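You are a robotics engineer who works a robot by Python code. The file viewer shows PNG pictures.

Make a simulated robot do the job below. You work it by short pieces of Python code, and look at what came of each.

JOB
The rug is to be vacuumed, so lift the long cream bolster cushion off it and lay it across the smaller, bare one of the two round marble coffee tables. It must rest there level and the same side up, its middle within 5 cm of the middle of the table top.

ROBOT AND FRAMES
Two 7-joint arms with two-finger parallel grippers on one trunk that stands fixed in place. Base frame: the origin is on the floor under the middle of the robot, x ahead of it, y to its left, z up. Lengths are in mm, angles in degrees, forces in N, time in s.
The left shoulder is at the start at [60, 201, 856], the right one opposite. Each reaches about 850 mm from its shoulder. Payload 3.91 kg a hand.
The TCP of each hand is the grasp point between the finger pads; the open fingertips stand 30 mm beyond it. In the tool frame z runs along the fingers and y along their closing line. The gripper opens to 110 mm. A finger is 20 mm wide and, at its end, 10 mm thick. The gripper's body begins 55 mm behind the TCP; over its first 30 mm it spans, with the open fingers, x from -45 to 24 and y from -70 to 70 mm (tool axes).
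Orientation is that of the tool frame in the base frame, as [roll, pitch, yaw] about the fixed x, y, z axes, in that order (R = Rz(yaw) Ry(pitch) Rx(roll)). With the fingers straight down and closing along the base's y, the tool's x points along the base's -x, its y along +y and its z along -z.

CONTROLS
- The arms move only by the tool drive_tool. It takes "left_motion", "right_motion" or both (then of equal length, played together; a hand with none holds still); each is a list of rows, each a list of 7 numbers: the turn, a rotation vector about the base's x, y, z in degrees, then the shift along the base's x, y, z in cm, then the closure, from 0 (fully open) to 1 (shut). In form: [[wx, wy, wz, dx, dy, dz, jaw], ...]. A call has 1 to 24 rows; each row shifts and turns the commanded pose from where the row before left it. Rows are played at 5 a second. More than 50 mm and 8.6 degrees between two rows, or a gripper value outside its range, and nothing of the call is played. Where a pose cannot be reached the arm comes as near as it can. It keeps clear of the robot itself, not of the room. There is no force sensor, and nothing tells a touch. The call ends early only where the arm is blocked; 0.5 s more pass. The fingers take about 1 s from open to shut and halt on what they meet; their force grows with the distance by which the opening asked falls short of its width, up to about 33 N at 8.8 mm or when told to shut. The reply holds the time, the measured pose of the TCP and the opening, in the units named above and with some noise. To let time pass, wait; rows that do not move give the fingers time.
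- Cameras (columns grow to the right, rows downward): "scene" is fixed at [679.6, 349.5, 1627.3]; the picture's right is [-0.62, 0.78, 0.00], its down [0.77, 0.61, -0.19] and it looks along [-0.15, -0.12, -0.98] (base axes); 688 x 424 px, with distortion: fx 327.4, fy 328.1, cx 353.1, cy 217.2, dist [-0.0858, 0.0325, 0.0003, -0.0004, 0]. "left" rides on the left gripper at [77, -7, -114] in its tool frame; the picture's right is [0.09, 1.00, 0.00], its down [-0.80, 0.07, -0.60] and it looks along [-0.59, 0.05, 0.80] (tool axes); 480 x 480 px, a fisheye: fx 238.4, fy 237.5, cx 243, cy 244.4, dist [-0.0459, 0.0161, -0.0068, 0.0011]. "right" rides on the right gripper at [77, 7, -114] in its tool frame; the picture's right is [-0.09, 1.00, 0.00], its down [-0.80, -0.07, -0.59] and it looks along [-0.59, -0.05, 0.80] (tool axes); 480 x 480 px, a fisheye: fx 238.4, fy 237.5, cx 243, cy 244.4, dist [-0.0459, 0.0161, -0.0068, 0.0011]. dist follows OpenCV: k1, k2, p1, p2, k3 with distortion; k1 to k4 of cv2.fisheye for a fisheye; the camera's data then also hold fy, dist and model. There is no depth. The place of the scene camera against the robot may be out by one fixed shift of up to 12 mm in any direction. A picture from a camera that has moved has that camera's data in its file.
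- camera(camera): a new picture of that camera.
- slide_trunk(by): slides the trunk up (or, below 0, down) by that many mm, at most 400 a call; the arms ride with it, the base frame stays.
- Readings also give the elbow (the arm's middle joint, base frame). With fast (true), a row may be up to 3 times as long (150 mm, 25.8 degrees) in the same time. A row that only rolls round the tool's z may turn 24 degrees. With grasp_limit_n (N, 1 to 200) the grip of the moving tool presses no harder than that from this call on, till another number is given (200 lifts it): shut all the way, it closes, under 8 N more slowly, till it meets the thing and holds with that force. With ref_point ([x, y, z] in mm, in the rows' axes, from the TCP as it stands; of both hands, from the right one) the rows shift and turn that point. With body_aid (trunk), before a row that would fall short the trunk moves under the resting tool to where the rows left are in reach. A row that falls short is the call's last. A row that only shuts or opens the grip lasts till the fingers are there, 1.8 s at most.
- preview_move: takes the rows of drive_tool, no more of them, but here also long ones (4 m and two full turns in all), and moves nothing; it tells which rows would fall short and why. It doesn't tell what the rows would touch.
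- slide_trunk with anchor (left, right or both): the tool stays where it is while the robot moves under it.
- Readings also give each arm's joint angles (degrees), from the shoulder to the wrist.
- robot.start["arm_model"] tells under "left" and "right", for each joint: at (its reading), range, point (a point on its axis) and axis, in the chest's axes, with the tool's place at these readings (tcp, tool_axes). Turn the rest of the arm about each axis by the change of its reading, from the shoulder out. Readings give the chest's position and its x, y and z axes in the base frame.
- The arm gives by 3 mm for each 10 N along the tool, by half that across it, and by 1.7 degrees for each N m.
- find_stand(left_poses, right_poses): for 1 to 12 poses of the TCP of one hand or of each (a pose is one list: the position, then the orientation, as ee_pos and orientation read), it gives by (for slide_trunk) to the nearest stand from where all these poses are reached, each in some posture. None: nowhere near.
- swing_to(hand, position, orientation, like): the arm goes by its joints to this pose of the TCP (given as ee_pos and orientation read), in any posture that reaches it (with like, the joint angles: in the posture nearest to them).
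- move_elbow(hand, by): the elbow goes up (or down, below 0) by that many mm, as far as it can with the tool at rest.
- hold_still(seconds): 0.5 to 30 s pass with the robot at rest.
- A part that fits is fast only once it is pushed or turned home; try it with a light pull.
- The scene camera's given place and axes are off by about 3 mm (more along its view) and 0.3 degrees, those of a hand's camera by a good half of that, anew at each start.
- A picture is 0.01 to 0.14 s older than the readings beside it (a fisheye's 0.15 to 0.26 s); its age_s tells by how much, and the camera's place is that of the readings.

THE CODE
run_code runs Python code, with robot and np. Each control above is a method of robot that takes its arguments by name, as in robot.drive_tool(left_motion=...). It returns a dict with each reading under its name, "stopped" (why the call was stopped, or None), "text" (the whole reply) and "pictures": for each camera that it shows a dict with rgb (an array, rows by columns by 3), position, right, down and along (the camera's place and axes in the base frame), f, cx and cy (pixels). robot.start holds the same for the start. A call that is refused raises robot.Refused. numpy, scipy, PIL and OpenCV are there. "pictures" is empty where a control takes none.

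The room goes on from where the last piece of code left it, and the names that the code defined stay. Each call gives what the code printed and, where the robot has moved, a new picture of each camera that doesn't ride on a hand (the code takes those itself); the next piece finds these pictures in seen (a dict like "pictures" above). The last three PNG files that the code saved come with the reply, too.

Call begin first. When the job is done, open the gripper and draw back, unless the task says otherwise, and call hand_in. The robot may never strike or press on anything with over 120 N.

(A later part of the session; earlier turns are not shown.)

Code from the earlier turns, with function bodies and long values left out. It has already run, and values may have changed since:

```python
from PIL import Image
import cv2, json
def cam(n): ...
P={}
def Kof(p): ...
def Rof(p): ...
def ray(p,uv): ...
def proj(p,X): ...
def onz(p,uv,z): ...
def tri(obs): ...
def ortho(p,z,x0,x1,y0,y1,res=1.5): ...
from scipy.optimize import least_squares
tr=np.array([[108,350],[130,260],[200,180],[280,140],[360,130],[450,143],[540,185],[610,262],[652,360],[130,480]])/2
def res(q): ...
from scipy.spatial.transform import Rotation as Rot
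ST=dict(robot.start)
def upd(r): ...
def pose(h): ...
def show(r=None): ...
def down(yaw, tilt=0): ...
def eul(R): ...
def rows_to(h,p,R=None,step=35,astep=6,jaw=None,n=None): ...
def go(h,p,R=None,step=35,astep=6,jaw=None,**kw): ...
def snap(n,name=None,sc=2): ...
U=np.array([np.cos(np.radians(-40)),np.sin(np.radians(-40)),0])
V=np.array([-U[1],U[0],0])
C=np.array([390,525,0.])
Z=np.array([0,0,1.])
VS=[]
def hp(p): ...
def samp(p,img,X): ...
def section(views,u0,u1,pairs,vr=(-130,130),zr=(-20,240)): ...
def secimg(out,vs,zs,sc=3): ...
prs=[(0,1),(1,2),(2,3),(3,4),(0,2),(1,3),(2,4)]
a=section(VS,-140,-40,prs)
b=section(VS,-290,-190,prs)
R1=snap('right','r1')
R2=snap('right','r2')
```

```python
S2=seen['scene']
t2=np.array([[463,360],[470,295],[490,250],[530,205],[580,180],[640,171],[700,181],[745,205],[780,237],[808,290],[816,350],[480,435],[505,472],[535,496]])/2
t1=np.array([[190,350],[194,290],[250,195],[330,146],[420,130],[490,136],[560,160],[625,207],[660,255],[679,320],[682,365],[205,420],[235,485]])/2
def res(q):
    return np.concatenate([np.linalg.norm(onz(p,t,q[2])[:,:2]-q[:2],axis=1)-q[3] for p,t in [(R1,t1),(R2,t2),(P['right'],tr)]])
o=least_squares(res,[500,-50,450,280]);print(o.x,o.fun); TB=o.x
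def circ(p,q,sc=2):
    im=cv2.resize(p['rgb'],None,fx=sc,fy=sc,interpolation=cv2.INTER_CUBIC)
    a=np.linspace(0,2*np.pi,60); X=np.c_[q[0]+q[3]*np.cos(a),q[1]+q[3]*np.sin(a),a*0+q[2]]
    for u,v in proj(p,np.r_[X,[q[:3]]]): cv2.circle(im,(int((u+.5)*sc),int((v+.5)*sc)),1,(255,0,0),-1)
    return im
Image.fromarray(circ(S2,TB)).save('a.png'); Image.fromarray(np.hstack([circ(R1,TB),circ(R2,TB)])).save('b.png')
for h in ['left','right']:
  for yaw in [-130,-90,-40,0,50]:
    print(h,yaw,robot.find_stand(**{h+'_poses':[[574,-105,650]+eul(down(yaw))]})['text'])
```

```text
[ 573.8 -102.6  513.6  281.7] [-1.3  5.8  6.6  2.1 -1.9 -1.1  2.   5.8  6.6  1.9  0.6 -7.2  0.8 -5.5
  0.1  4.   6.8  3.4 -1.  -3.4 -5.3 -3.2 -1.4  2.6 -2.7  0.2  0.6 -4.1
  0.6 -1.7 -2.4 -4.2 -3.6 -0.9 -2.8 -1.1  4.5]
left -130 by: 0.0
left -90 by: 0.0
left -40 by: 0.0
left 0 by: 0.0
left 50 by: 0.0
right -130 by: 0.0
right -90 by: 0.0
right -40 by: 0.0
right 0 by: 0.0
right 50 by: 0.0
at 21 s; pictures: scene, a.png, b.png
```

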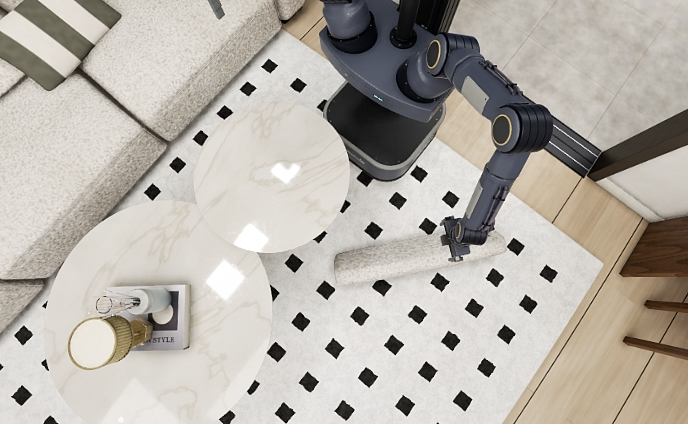

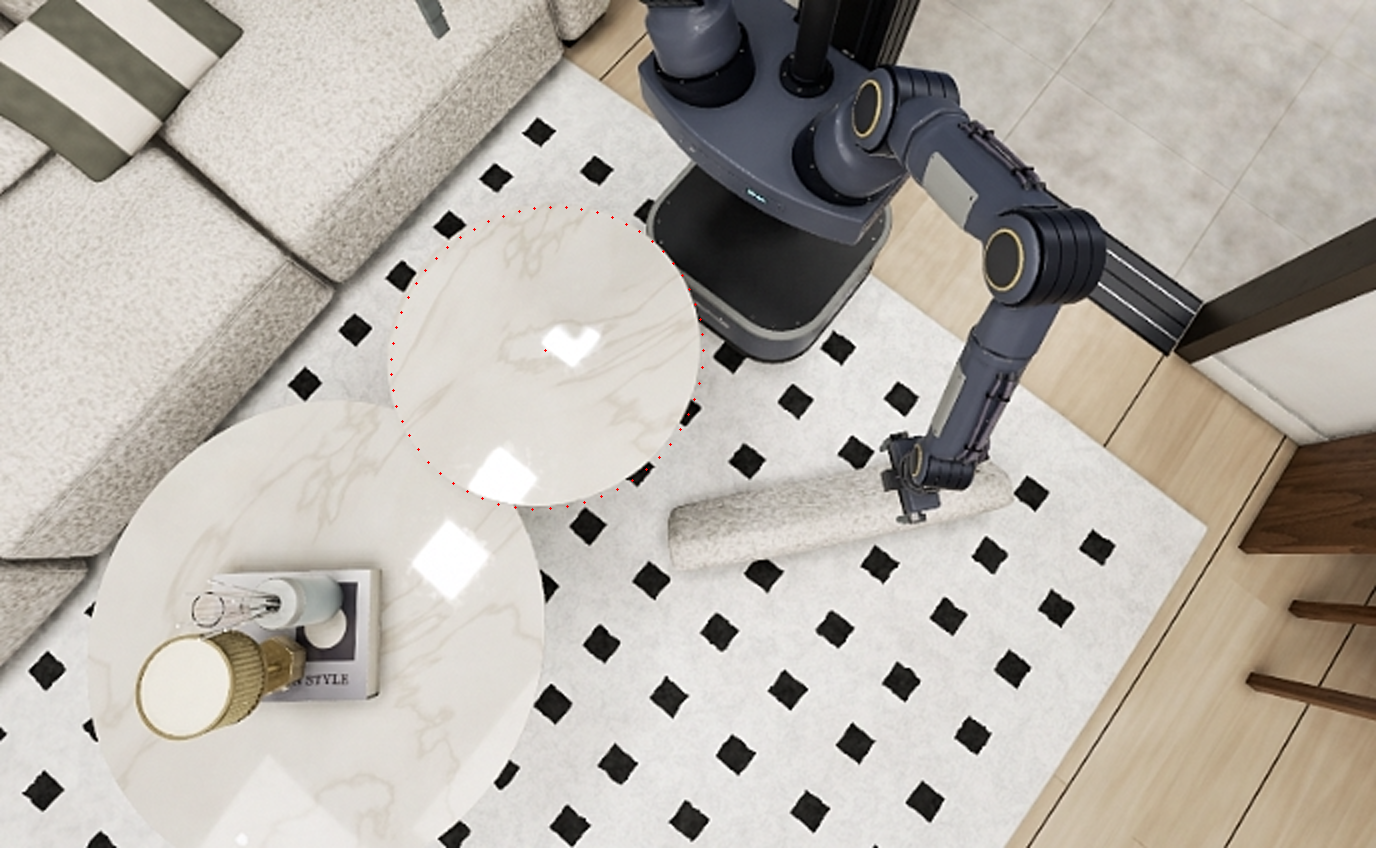

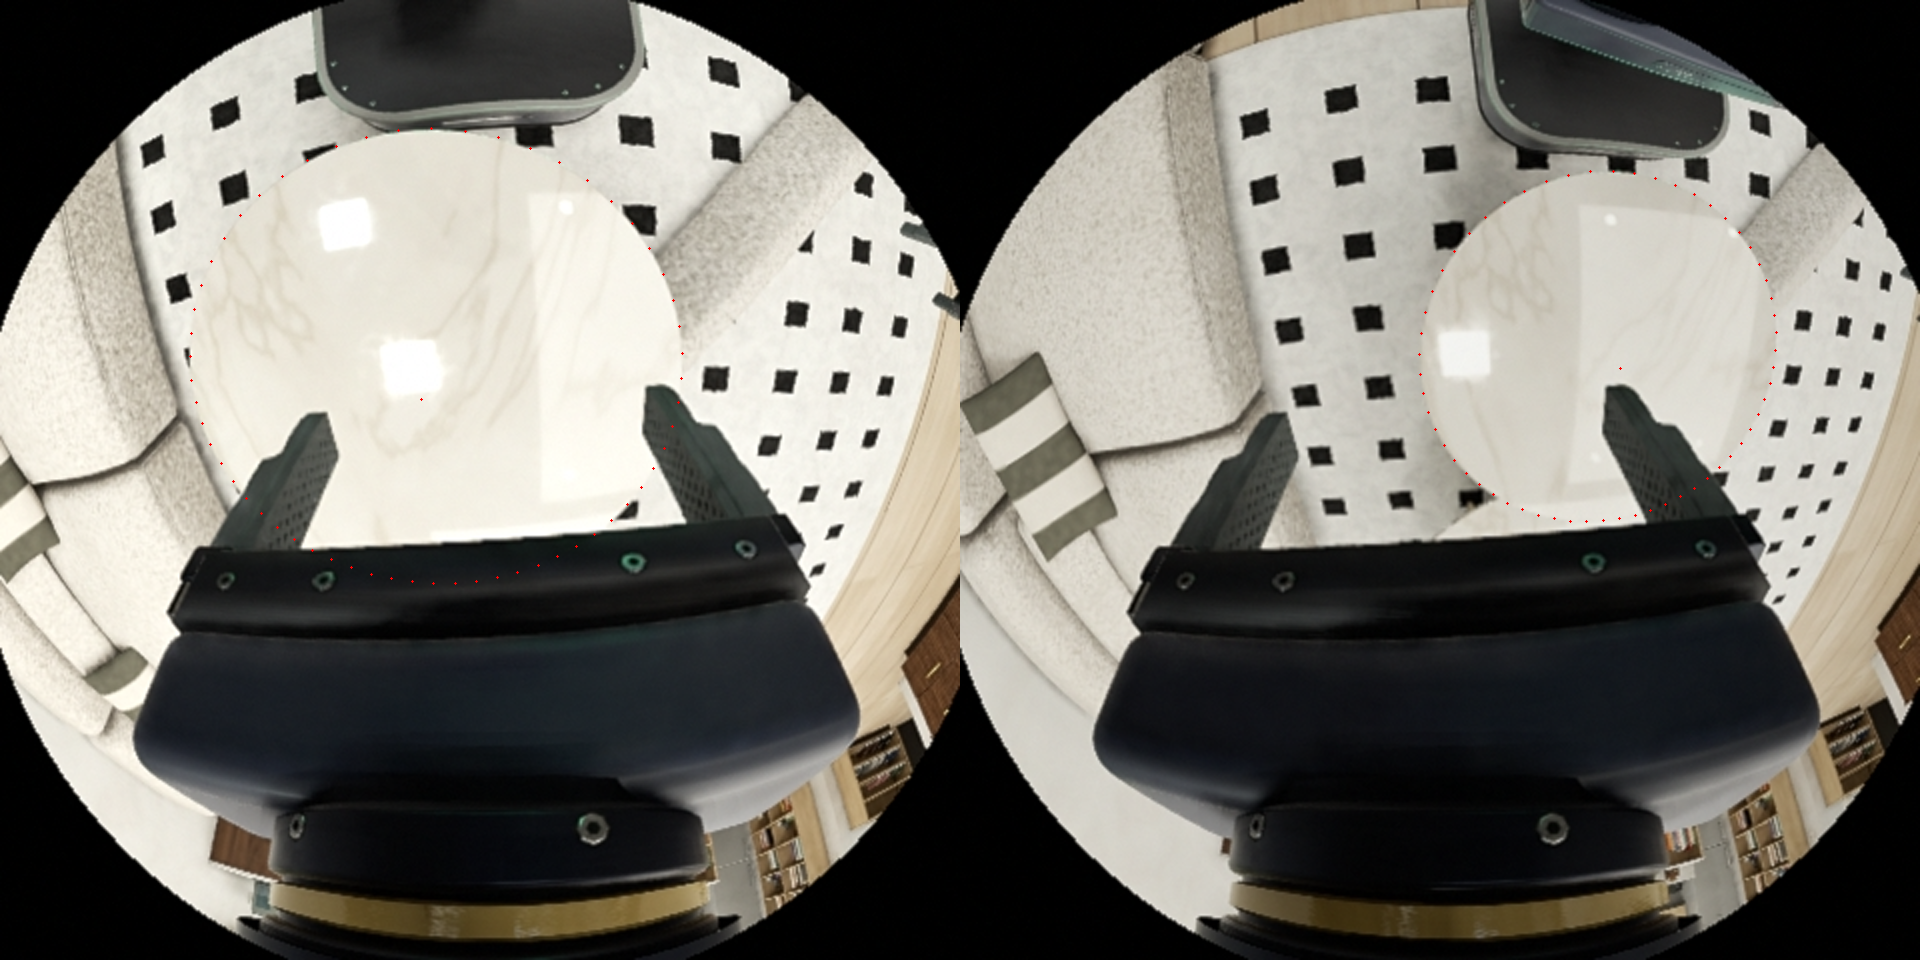

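```python
go('left',C+0*U+0*V+640*Z,down(-40,0))
r=upd(robot.slide_trunk(by=-290)); show()
def B(u,v,z): return C+u*U+v*V+z*Z
def pv(h,p,R):
    return robot.preview_move(**{h+'_motion':rows_to(h,p,R,n=12)})['text']
print(pv('left',B(0,170,280),down(-130)))
print(pv('left',B(0,220,240),down(-130)))
print(pv('left',B(0,220,240),down(-40)))
print(pv('left',B(-420,30,280),down(-40)))
print(pv('left',B(-480,30,260),down(-40)))
```

```text
left [390.3, 524.1, 639.5] [179.9, 0.1, 140.3] 110.1 [39.5, 35.8, -5.4, 89.9, -16.9, 41.4, -71.8] elbow [209.9, 413.5, 1069.8] [-300.0, 290.0]
clock 25.7
left_ee_pos [389.9, 523.9, 349.7]
left_orientation [179.9, 0.1, 140.3]
left_grip_width 110.1
left_joint angles [39.0, 35.8, -6.2, 89.9, -16.1, 41.4, -72.4]
left_elbow [216.6, 411.3, 783.6]
right_ee_pos [399.3, -333.0, 712.0]
right_orientation [179.9, 0.0, 180.0]
right_grip_width 110.0
right_joint angles [-19.2, 4.9, -22.4, 79.7, -18.1, 94.3, -4.7]
right_elbow [87.1, -311.1, 885.4]
trunk travel left (down, up) [-10.0, 580.0]
stopped None
every row is in reach
left hand would fall short: row 11, 12 (row 11: joint 4 at its end (1 is at the shoulder); short by 22.0 mm and 8.0 degrees; no clear posture reaches the last pose from here; it does with the tool turned by [23.0, -19.0, 0.0] degrees about the base axes; with body_aid the robot looks for a place from which the rows are in reach)
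left hand would fall short: row 11, 12 (row 11: joint 4 at its end (1 is at the shoulder); short by 22.0 mm and 0.0 degrees; no clear posture reaches the last pose from here; it does with the tool turned by [23.0, -19.0, 0.0] degrees about the base axes; with body_aid the robot looks for a place from which the rows are in reach)
every row is in reach
left hand would fall short: row 12 (row 12: joint 4 at its end (1 is at the shoulder); short by 16.0 mm and 0.0 degrees; no clear posture reaches the last pose from here; it does with the tool turned by [30.0, 3.0, 0.0] degrees about the base axes; with body_aid the robot looks for a place from which the rows are in reach)
at 26 s; pictures: scene
```

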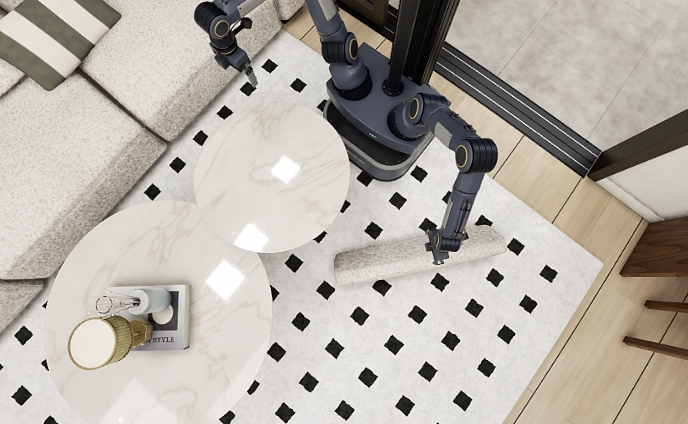

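```python
FS=[]
for i,(u,v,z) in enumerate([(-60,110,290),(-60,175,250),(0,175,250)]):
    go('left',B(u,v,z),down(-130)); upd(robot.hold_still(seconds=0.5)); FS.append(snap('left','f%d'%i))
```

```text
left [415.4, 647.6, 289.1] [179.8, 0.1, 50.0] 110.1 [58.7, 56.4, 16.2, 55.5, -31.0, 56.5, -167.0] elbow [208.2, 496.4, 661.1] [-10.0, 580.0]
left [453.9, 697.6, 252.2] [179.8, 0.0, 49.7] 110.1 [59.8, 82.6, 76.9, 16.4, -89.8, 79.5, -173.2] elbow [226.3, 491.9, 506.0] [-10.0, 580.0]
left [505.8, 658.8, 249.8] [-179.9, -0.2, 50.1] 110.1 [50.5, 84.7, 74.7, 8.7, -89.1, 79.3, -171.0] elbow [272.2, 455.4, 504.3] [-10.0, 580.0]
at 35 s; pictures: scene, f0.png, f1.png, f2.png
```

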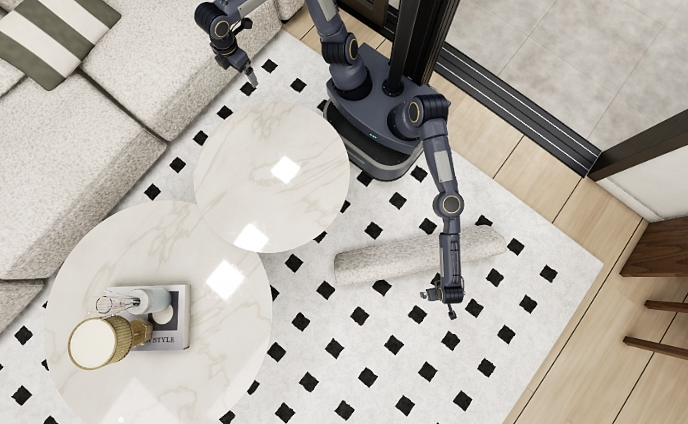

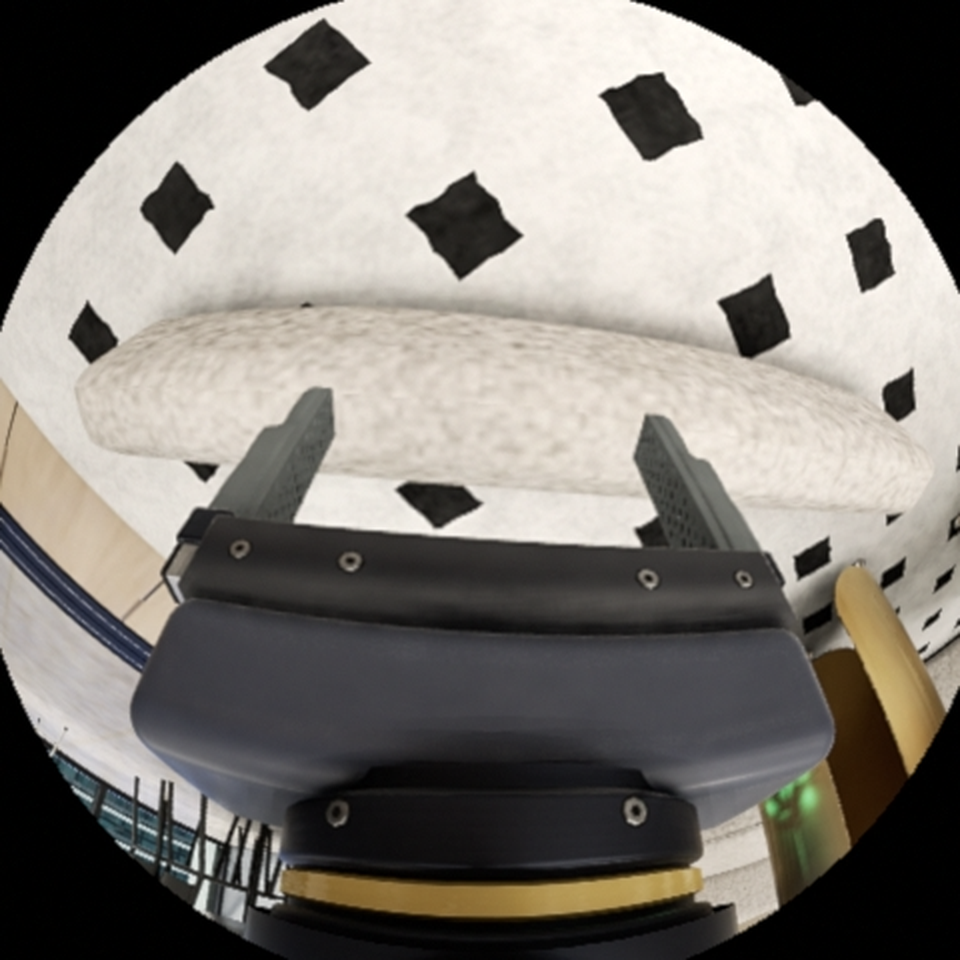

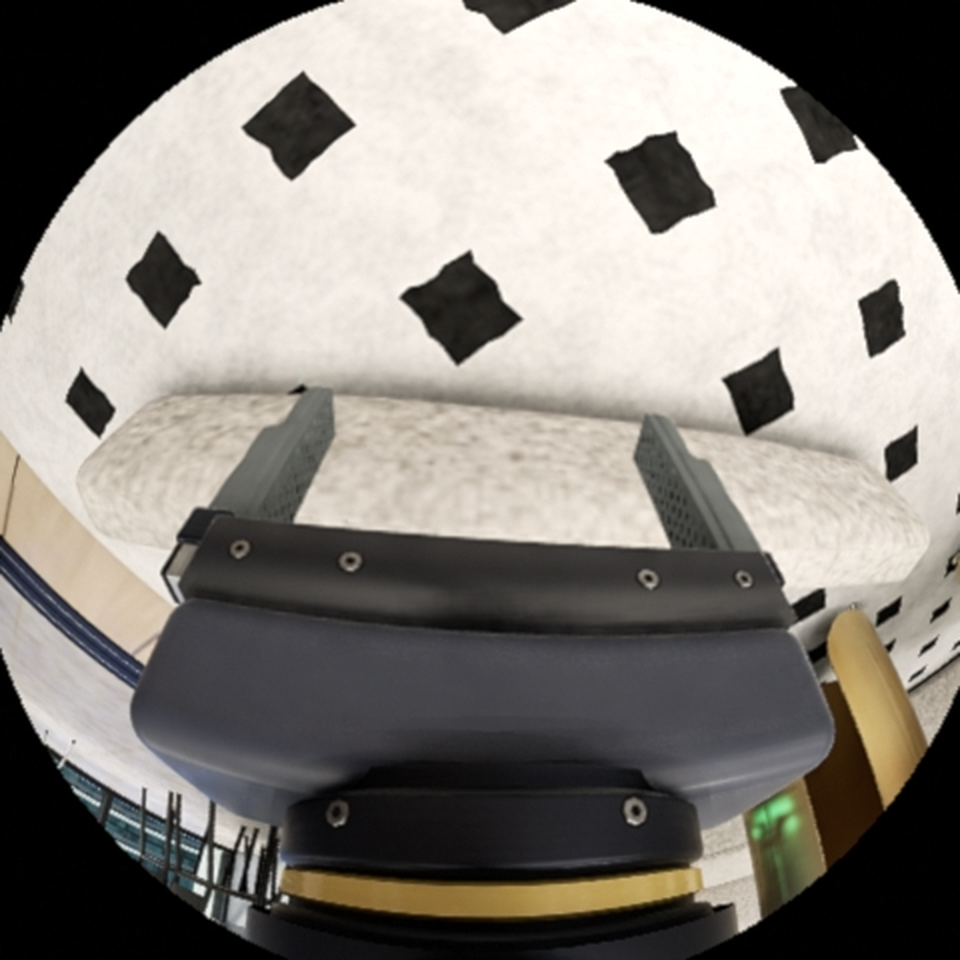

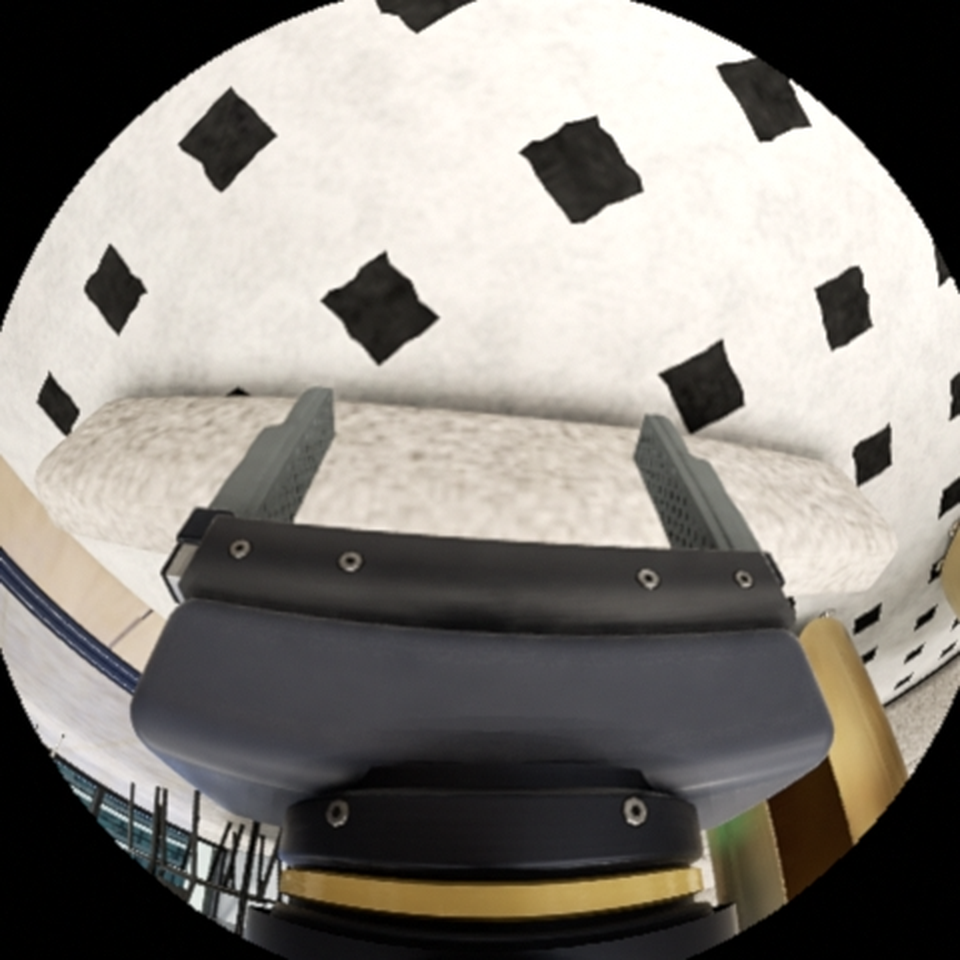

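```python
a=section(FS,-90,20,[(0,1),(1,2),(0,2)],vr=(-80,180)); 
b=section(FS,-90,20,[(1,2)],vr=(-80,180))
Image.fromarray(np.hstack([secimg(*a),secimg(*b)])).save('sec.png')
```

```text
at 35 s; pictures: sec.png
```

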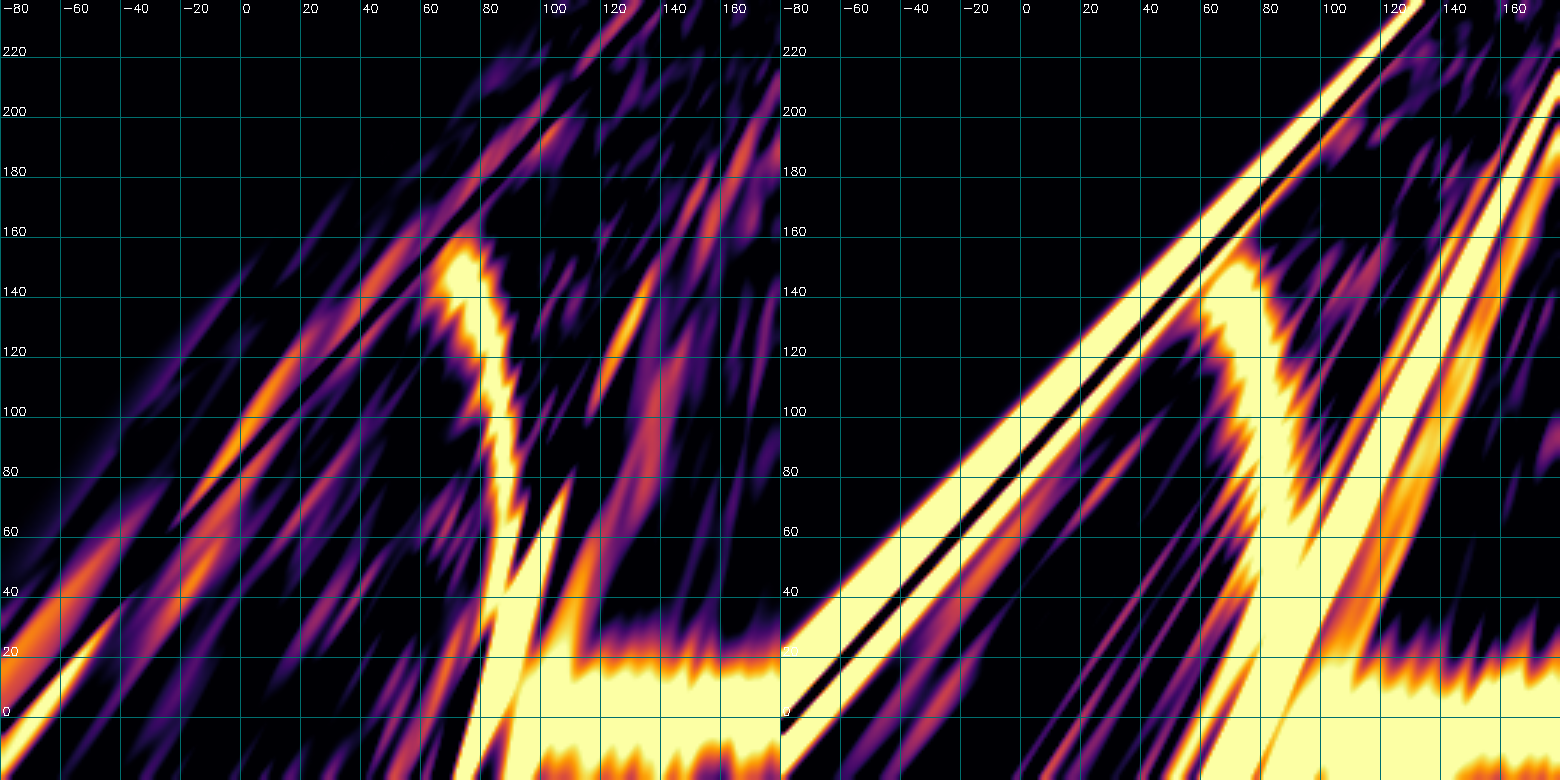

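```python
go('left',B(0,60,320),down(-90))
ES=[]
for i,(u,v,z) in enumerate([(230,-20,290),(230,35,290),(220,90,290)]):
    go('left',B(u,v,z),down(-40,15)); upd(robot.hold_still(seconds=0.5)); ES.append(snap('left','e%d'%i))
```

```text
left [430.4, 571.4, 319.2] [179.9, 0.0, 90.1] 110.1 [79.1, 71.9, 79.4, 72.5, -89.5, 82.8, -97.0] elbow [122.3, 538.3, 558.1] [-10.0, 580.0]
left [551.5, 362.4, 289.5] [179.8, -15.0, 140.2] 110.1 [43.7, 81.8, 67.7, 63.8, -97.0, 94.4, -19.2] elbow [303.2, 438.8, 535.3] [-10.0, 580.0]
left [586.9, 403.3, 289.8] [-179.7, -14.8, 140.2] 110.1 [38.5, 83.0, 66.3, 46.3, -96.0, 93.0, -31.4] elbow [319.2, 410.3, 531.3] [-10.0, 580.0]
left [618.2, 450.9, 291.0] [-179.7, -14.9, 139.8] 110.1 [29.7, 86.4, 64.3, 19.4, -95.5, 91.1, -49.2] elbow [351.2, 366.8, 532.2] [-10.0, 580.0]
at 43 s; pictures: scene, e0.png, e1.png, e2.png
```

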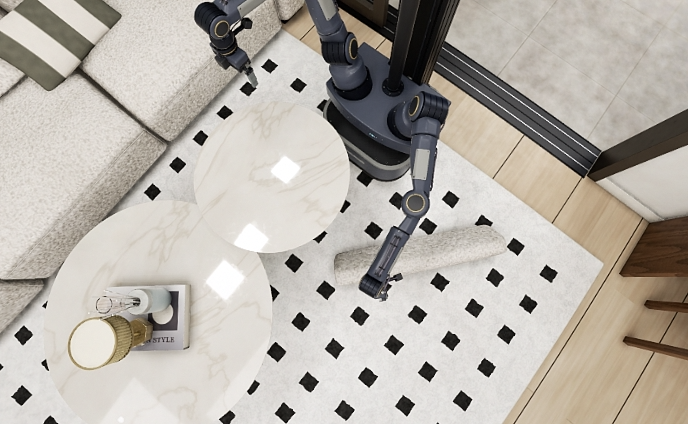

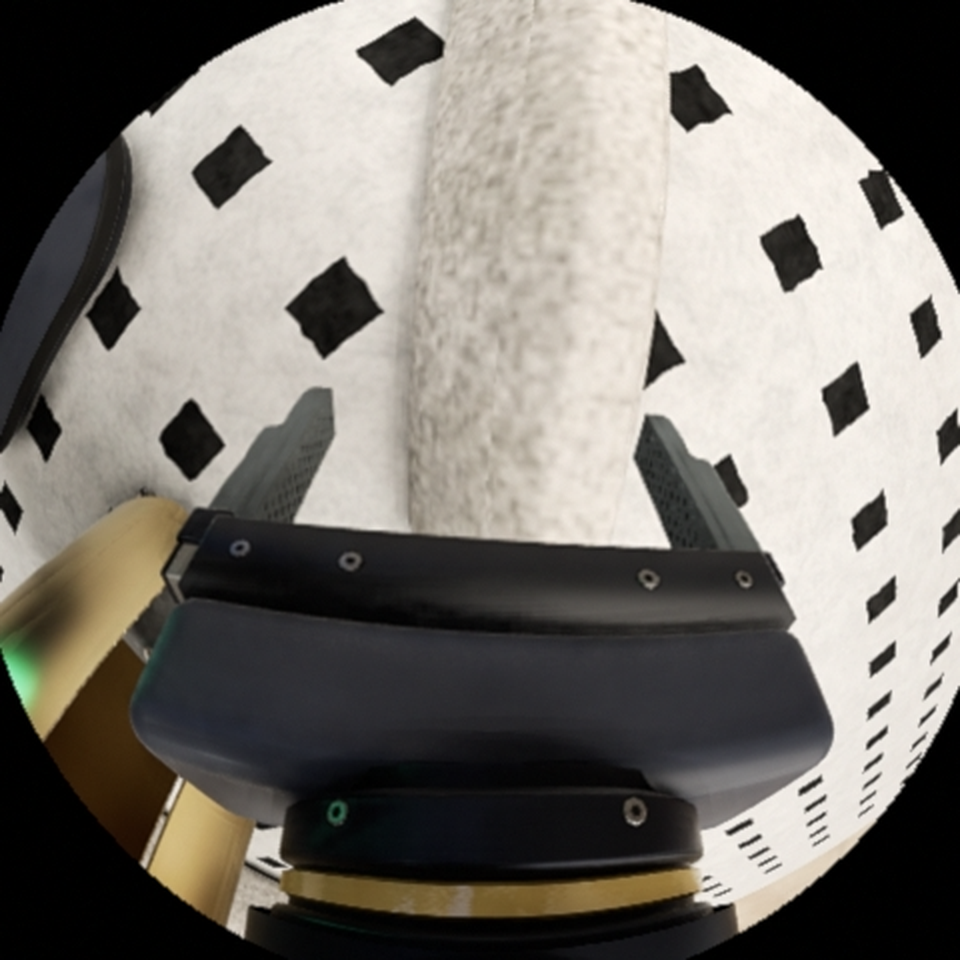

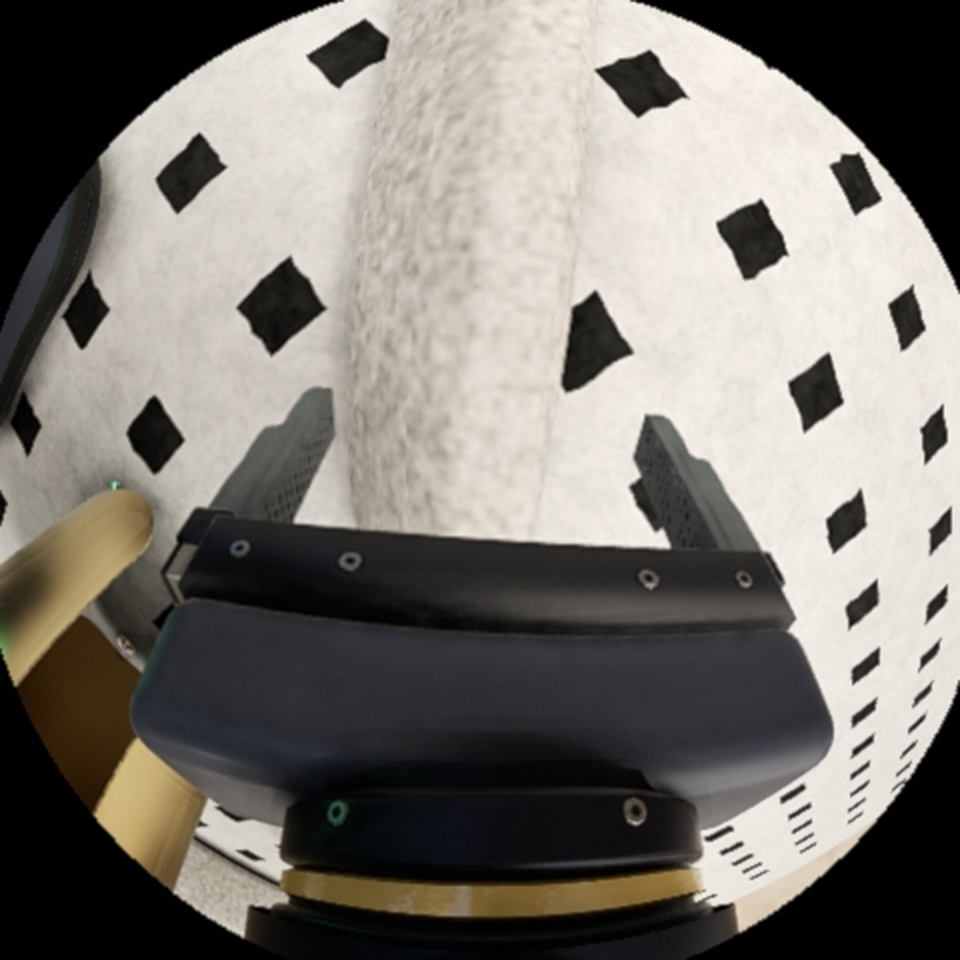

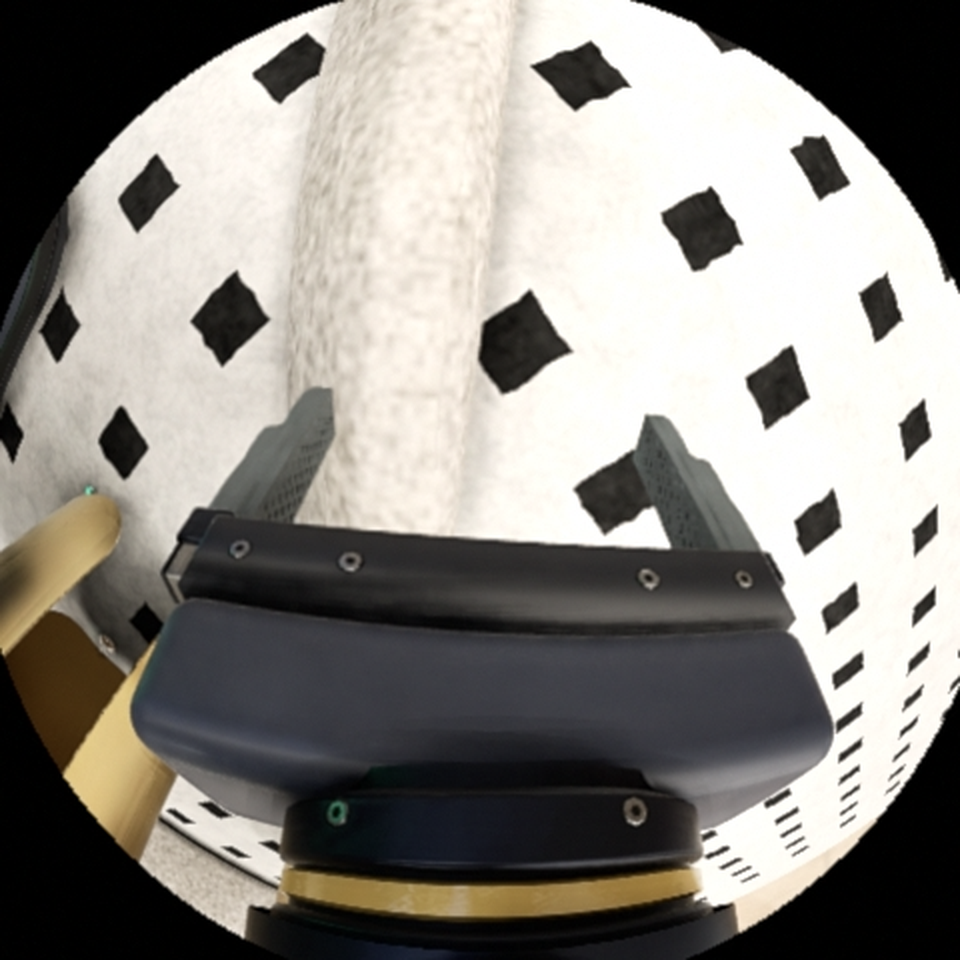

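```python
go('left',B(340,45,330),down(-40,-20)); upd(robot.hold_still(seconds=0.5)); E3=snap('left','e3')
go('left',B(-20,45,330),down(-40,0))
go('left',B(-290,45,320),down(-40,0)); upd(robot.hold_still(seconds=0.5)); E4=snap('left','e4')
def orthoB(p,z,u0,u1,v0=-130,v1=150,res=0.5):
    us=np.arange(u0,u1,res); vs=np.arange(v1,v0,-res)
    X=C+us[None,:,None]*U+vs[:,None,None]*V+z*Z
    im=samp(p,p['rgb'],X).copy()
    im=np.clip((im.astype(float)-120)*1.8,0,255).astype(np.uint8)
    for u in range(-500,520,20):
        c=int((u-u0)/res); cv2.line(im,(c,0),(c,25 if u%100 else im.shape[0]),(255,0,0),1); cv2.putText(im,str(u),(c+2,12),0,.35,(0,0,255),1)
    for v in range(-200,200,20):
        r=int((v1-v)/res); cv2.line(im,(0,r),(25 if v%100 else im.shape[1],r),(255,0,0),1); cv2.putText(im,str(v),(2,r-2),0,.35,(0,0,255),1)
    return im
Image.fromarray(np.vstack([np.hstack([orthoB(p,z,a,a+250) for p,a in [(E4,-500),(E3,250),(S2,250)]]) for z in (145,30)])).save('o.png')
```

```text
left [680.0, 342.5, 330.1] [179.9, 19.7, 140.1] 110.1 [40.7, 84.6, 81.0, 47.0, -88.6, 72.7, -35.6] elbow [314.6, 419.1, 518.7] [-10.0, 580.0]
left [402.8, 570.7, 329.6] [179.9, -0.1, 140.2] 110.1 [83.5, 69.5, 79.8, 78.0, -88.0, 82.3, -46.0] elbow [95.8, 537.1, 567.9] [-10.0, 580.0]
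left [197.0, 748.6, 320.5] [-179.8, 0.2, 139.9] 110.1 [104.8, 70.5, 84.8, 59.4, -84.6, 81.4, -85.0] elbow [-22.5, 529.1, 564.6] [-10.0, 580.0]
at 50 s; pictures: scene, e3.png, e4.png, o.png
```

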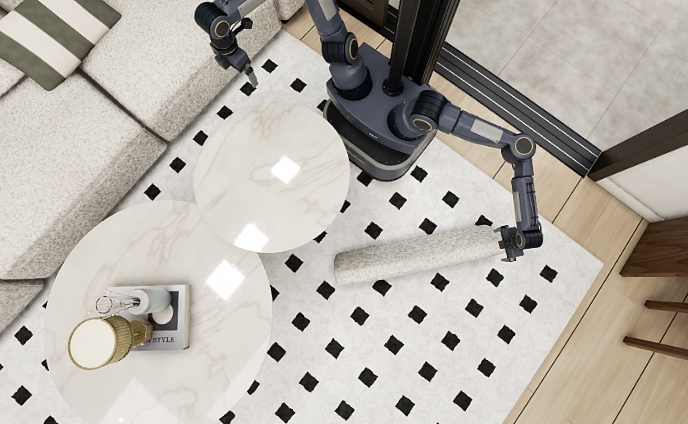

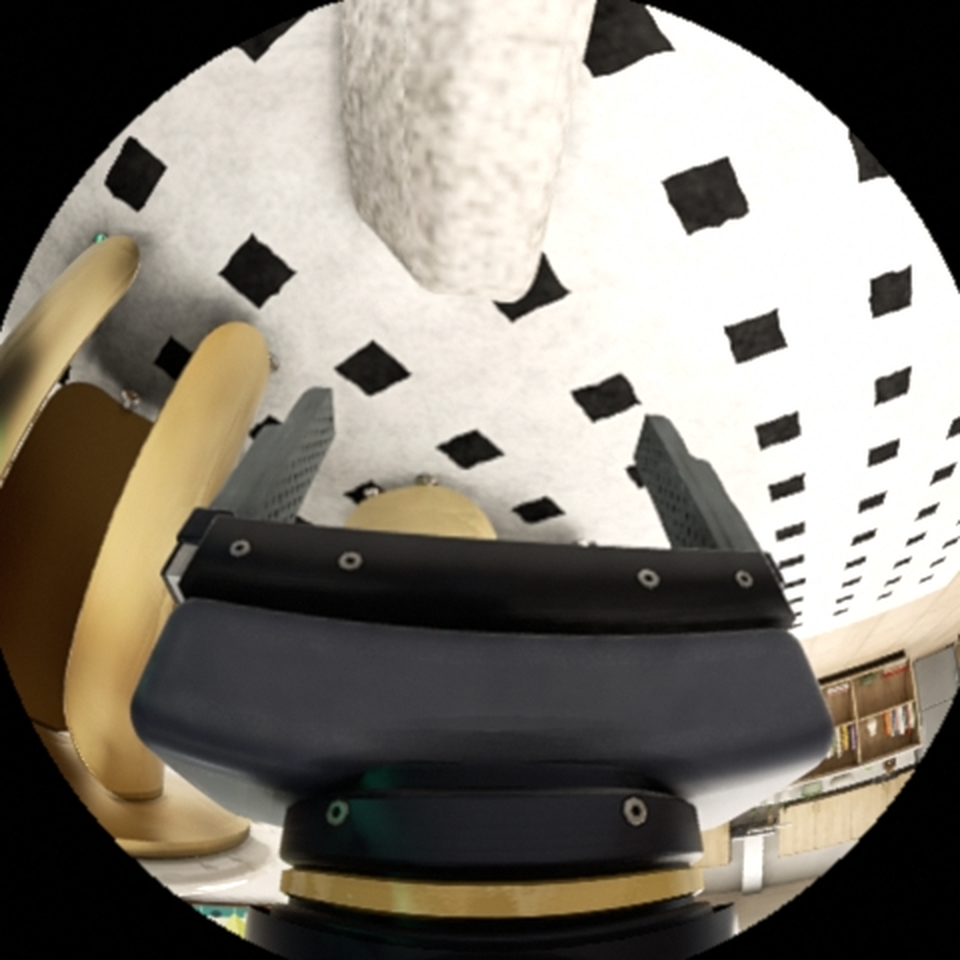

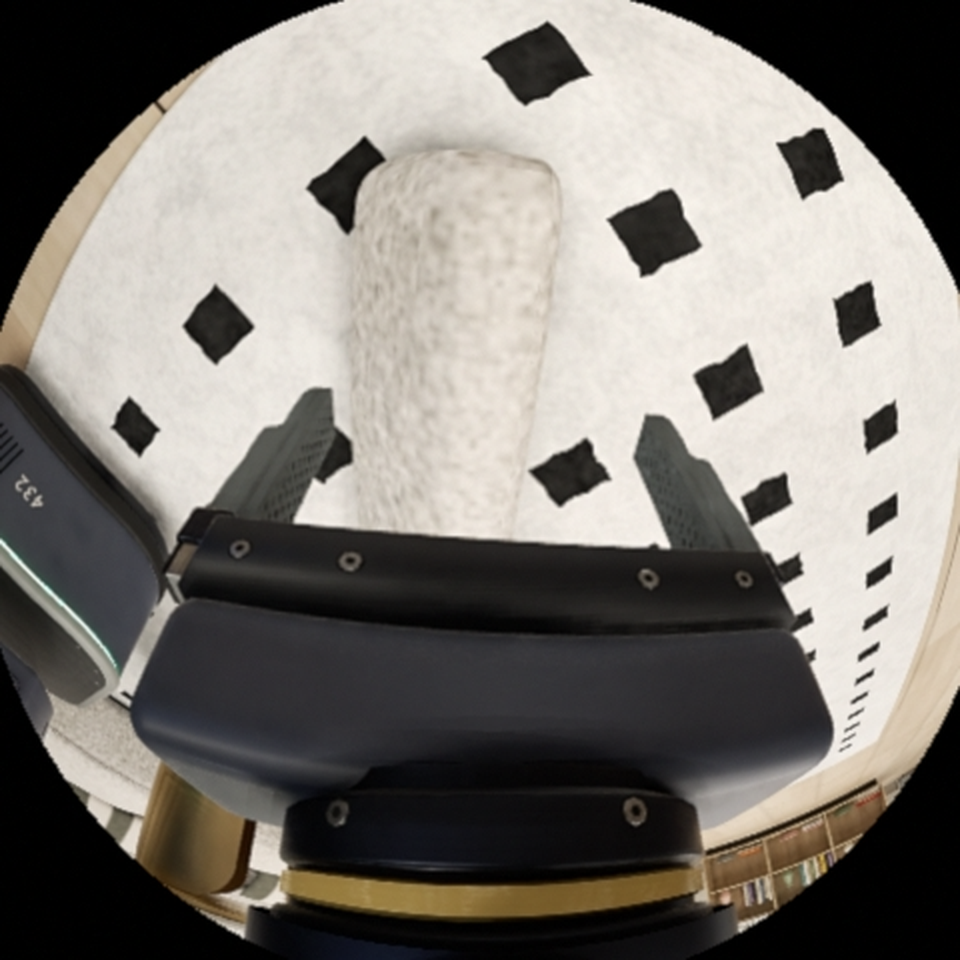

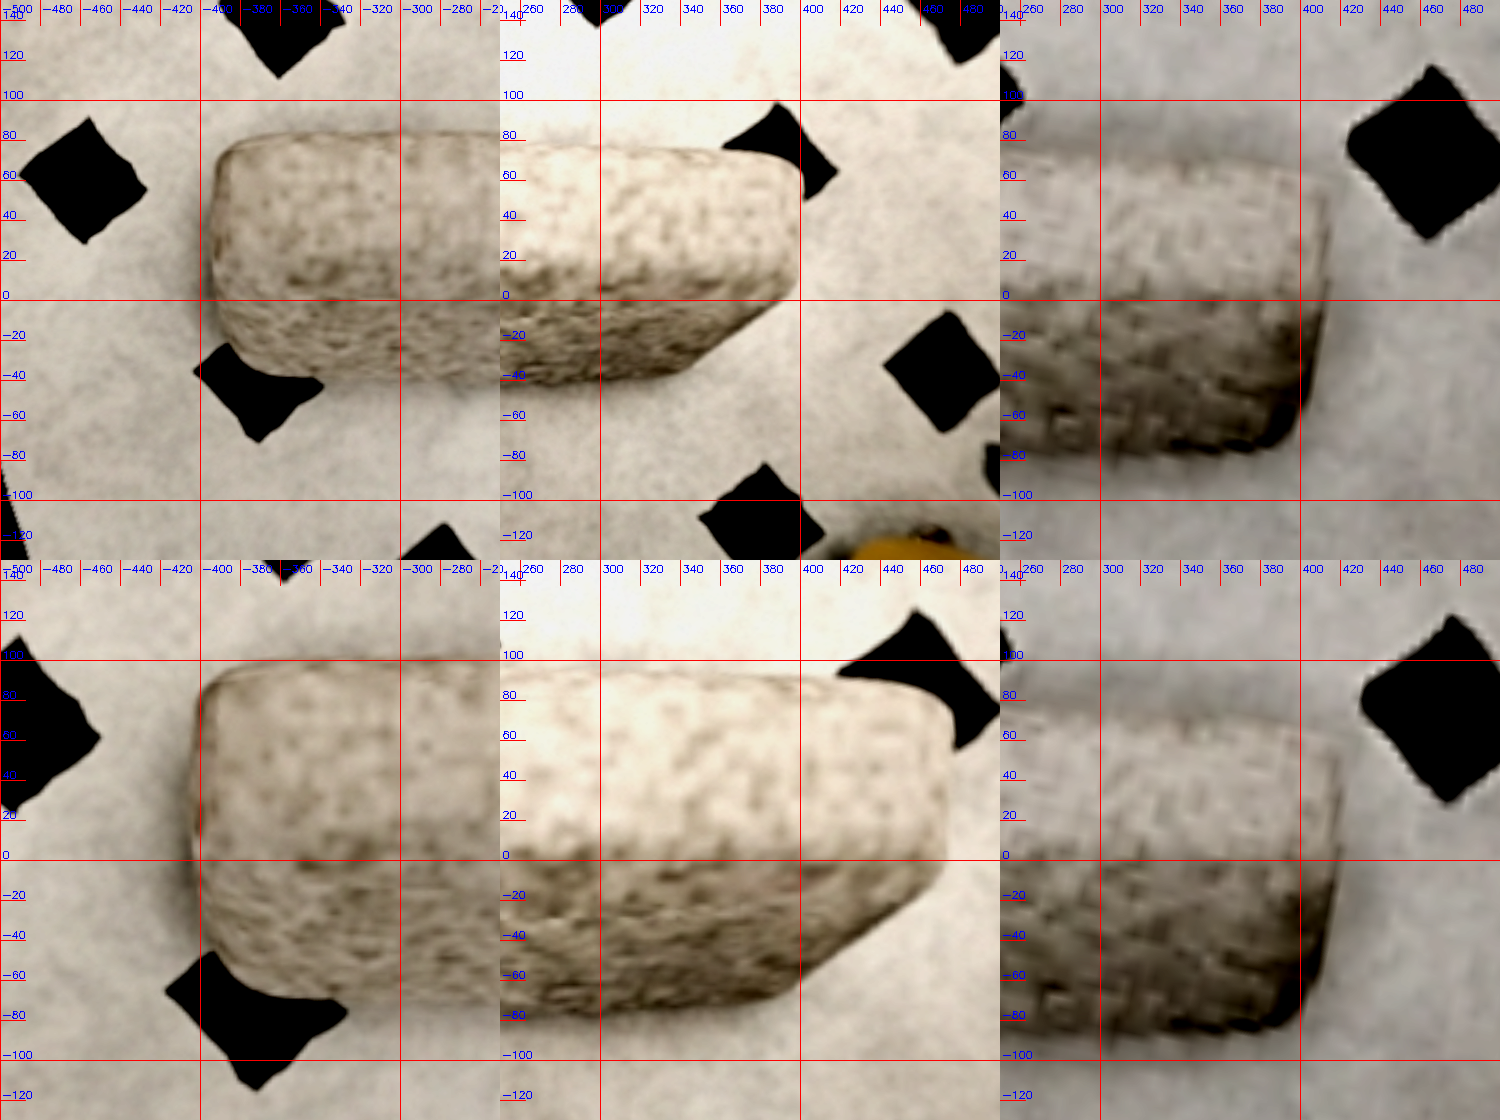

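```python
a=section(VS,-80,0,prs); b=section(ES,0,90,[(0,1),(1,2),(0,2)])
Image.fromarray(np.hstack([secimg(*a),secimg(*b)])).save('sec.png')
def ridge(o,vs,zs,vl):
    o=cv2.GaussianBlur(o,(0,0),2.5); return [(v,int(zs[np.argmax(o[:,list(vs).index(v)])])) for v in vl]
print(ridge(*a,range(-60,80,10))); print(ridge(*b,range(-60,80,10)))
c=section(FS,-90,20,[(0,1),(1,2),(0,2)],vr=(60,100)); o=cv2.GaussianBlur(c[0],(0,0),2)
print([(z,int(c[1][np.argmax(o[z+20])])) for z in range(50,155,10)])
S3=seen['scene']
# chest plate corner/front: two trunk heights, 290 apart
S3b=dict(S3); S3b['position']=S3['position']+np.array([0,0,290.])
print('plate', tri([(S2,(378,98)),(S3b,(373,135))]))
print('plate outline',onz(S2,np.array([[640,75],[680,140],[750,200],[852,243],[900,180]])/2,690))
print('vase/lamp',onz(S2,[(155,298),(140,332),(189,285),(189,347)],450),onz(S2,[(104,303),(93,343)],800))
```

```text
[(-60, 53), (-50, 69), (-40, 84), (-30, 98), (-20, 111), (-10, 126), (0, 130), (10, 141), (20, 151), (30, 157), (40, 156), (50, 157), (60, 161), (70, 158)]
[(-60, 59), (-50, 75), (-40, 90), (-30, 104), (-20, 117), (-10, 129), (0, 139), (10, 149), (20, 157), (30, 161), (40, 163), (50, 163), (60, 162), (70, 159)]
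[(50, 99), (60, 88), (70, 87), (80, 88), (90, 87), (100, 86), (110, 85), (120, 84), (130, 81), (140, 78), (150, 74)]
plate (array([162.3,  46.1, 633.9]), [0.1, 0.1])
plate outline [[ 131.8 -225.9  690. ]
 [ 187.6  -94.8  690. ]
 [ 203.1   60.   690. ]
 [ 161.9  229.4  690. ]
 [  22.5  225.7  690. ]]
vase/lamp [[1181.  -164.3  450. ]
 [1302.2 -125.1  450. ]
 [1066.8  -97.4  450. ]
 [1224.6   48.   450. ]] [[1127.3 -108.   800. ]
 [1214.5  -59.9  800. ]]
at 50 s; pictures: sec.png
```

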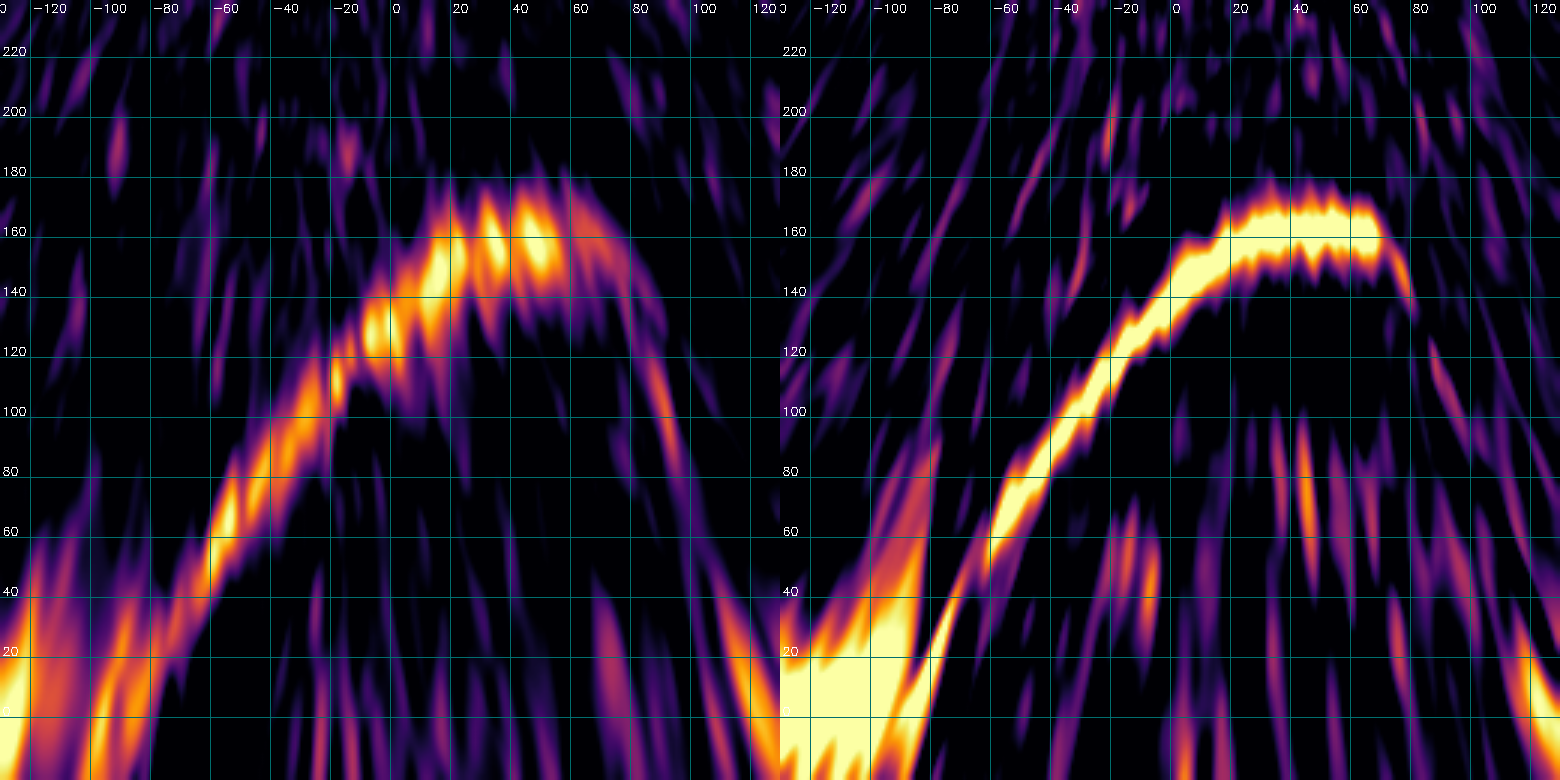

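```python
def gr(yaw,lean):
    u=np.array([np.cos(np.radians(yaw)),np.sin(np.radians(yaw)),0])
    return Rot.from_rotvec(-lean*u,degrees=True)*down(yaw)
LEAN=22; YAW=-40.6
RG=gr(YAW,LEAN); A=-RG.as_matrix()[:,2]; E=RG.as_matrix()[:,1]
G=B(2,50.7,137)
print(G,A,E,eul(RG))
print(robot.find_stand(left_poses=[list(G)+eul(RG)])['text'], robot.find_stand(left_poses=[list(G+90*A)+eul(RG)])['text'])
PL=np.array([574,-103,514+132.])+43*V
print(robot.find_stand(left_poses=[list(PL)+eul(RG)])['text'])
go('left',B(0,60,300),gr(YAW,10))
print(pv('left',G+100*A,RG)); print(pv('left',G,RG))
```

```text
[424.1 562.6 137. ] [0.2 0.3 0.9] [ 0.6  0.7 -0.4] [-158.0, 1.2722218725854067e-14, 139.39999999999998]
by: None by: None
by: None
left [427.2, 569.3, 298.0] [-170.1, -0.2, 139.4] 110.1 [74.2, 74.6, 76.5, 61.7, -84.0, 88.9, -53.9] elbow [146.9, 529.1, 544.0] [-10.0, 580.0]
every row is in reach
every row is in reach
at 53 s; pictures: scene
```

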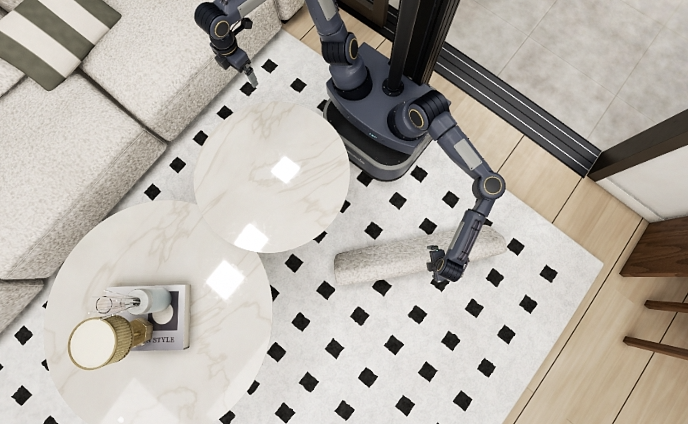

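```python
am=robot.start['arm_model']['left']; pts=np.array(am['point'])
print(np.linalg.norm(pts[3]-pts[1]),np.linalg.norm(pts[5]-pts[3]))
def fk(q,h='left'):
    m=robot.start['arm_model'][h]; R=np.eye(3); t=np.zeros(3); out=[]
    for i in range(7):
        p=np.array(m['point'][i]); a=np.array(m['axis'][i]); out.append(R@p+t)
        Ri=Rot.from_rotvec(a/np.linalg.norm(a)*np.radians(q[i]-m['at'][i])).as_matrix()
        t=t+R@(p-Ri@p); R=R@Ri
    return R@np.array(m['tcp'])+t, R@np.array(m['tool_axes']).T, out
for j4 in [2,10,20,30,40]:
    o=fk([0,0,0,j4,0,0,0])[2]; print(j4,np.linalg.norm(o[5]-o[1]))
print(fk(ST['left_joint angles'])[0]+ST['chest position'],ST['left_ee_pos'],ST['chest position'])
def place(yaw,dz=0):
    v=np.array([-np.sin(np.radians(yaw)),np.cos(np.radians(yaw)),0])
    return np.array([574,-103,514+132.+dz])+43*v, gr(yaw,LEAN)
for yaw in [-40,-35,-30,-25,-20,-10]:
    p,R=place(yaw); w=p-205*R.as_matrix()[:,2]
    print(yaw,w,np.linalg.norm((w-[60,201,0])[:2]),robot.find_stand(left_poses=[list(p)+eul(R)])['text'])
    for tr_ in [60,130]:
        print('   ',tr_,pv('left',p-[0,0,290+tr_],R)[:200])
```

```text
338.0867788009463 312.04496470861375
2 650.0308406046197
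10 647.6515888066748
20 640.2504660728708
30 627.984980786396
40 610.9489811313666
[425.2 568.9 293.8] [427.2, 569.3, 298.0] [-0.1, 0.3, 574.4]
-40 [651.  -11.2 836.1] 627.9540237300317 by: None
    60 every row is in reach
    130 every row is in reach
-35 [642.7  -4.9 836.1] 618.0088243327231 by: None
    60 every row is in reach
    130 every row is in reach
-30 [633.9   0.7 836.1] 607.8322570957067 by: 200.0
    60 every row is in reach
    130 every row is in reach
-25 [624.6   5.6 836.1] 597.4919535277977 by: 200.0
    60 every row is in reach
    130 every row is in reach
-20 [615.    9.6 836.1] 587.0600534738442 by: 200.0
    60 every row is in reach
    130 every row is in reach
-10 [594.8  15.  836.1] 566.2320871486239 by: 200.0
    60 every row is in reach
    130 every row is in reach
at 53 s; pictures: scene
```

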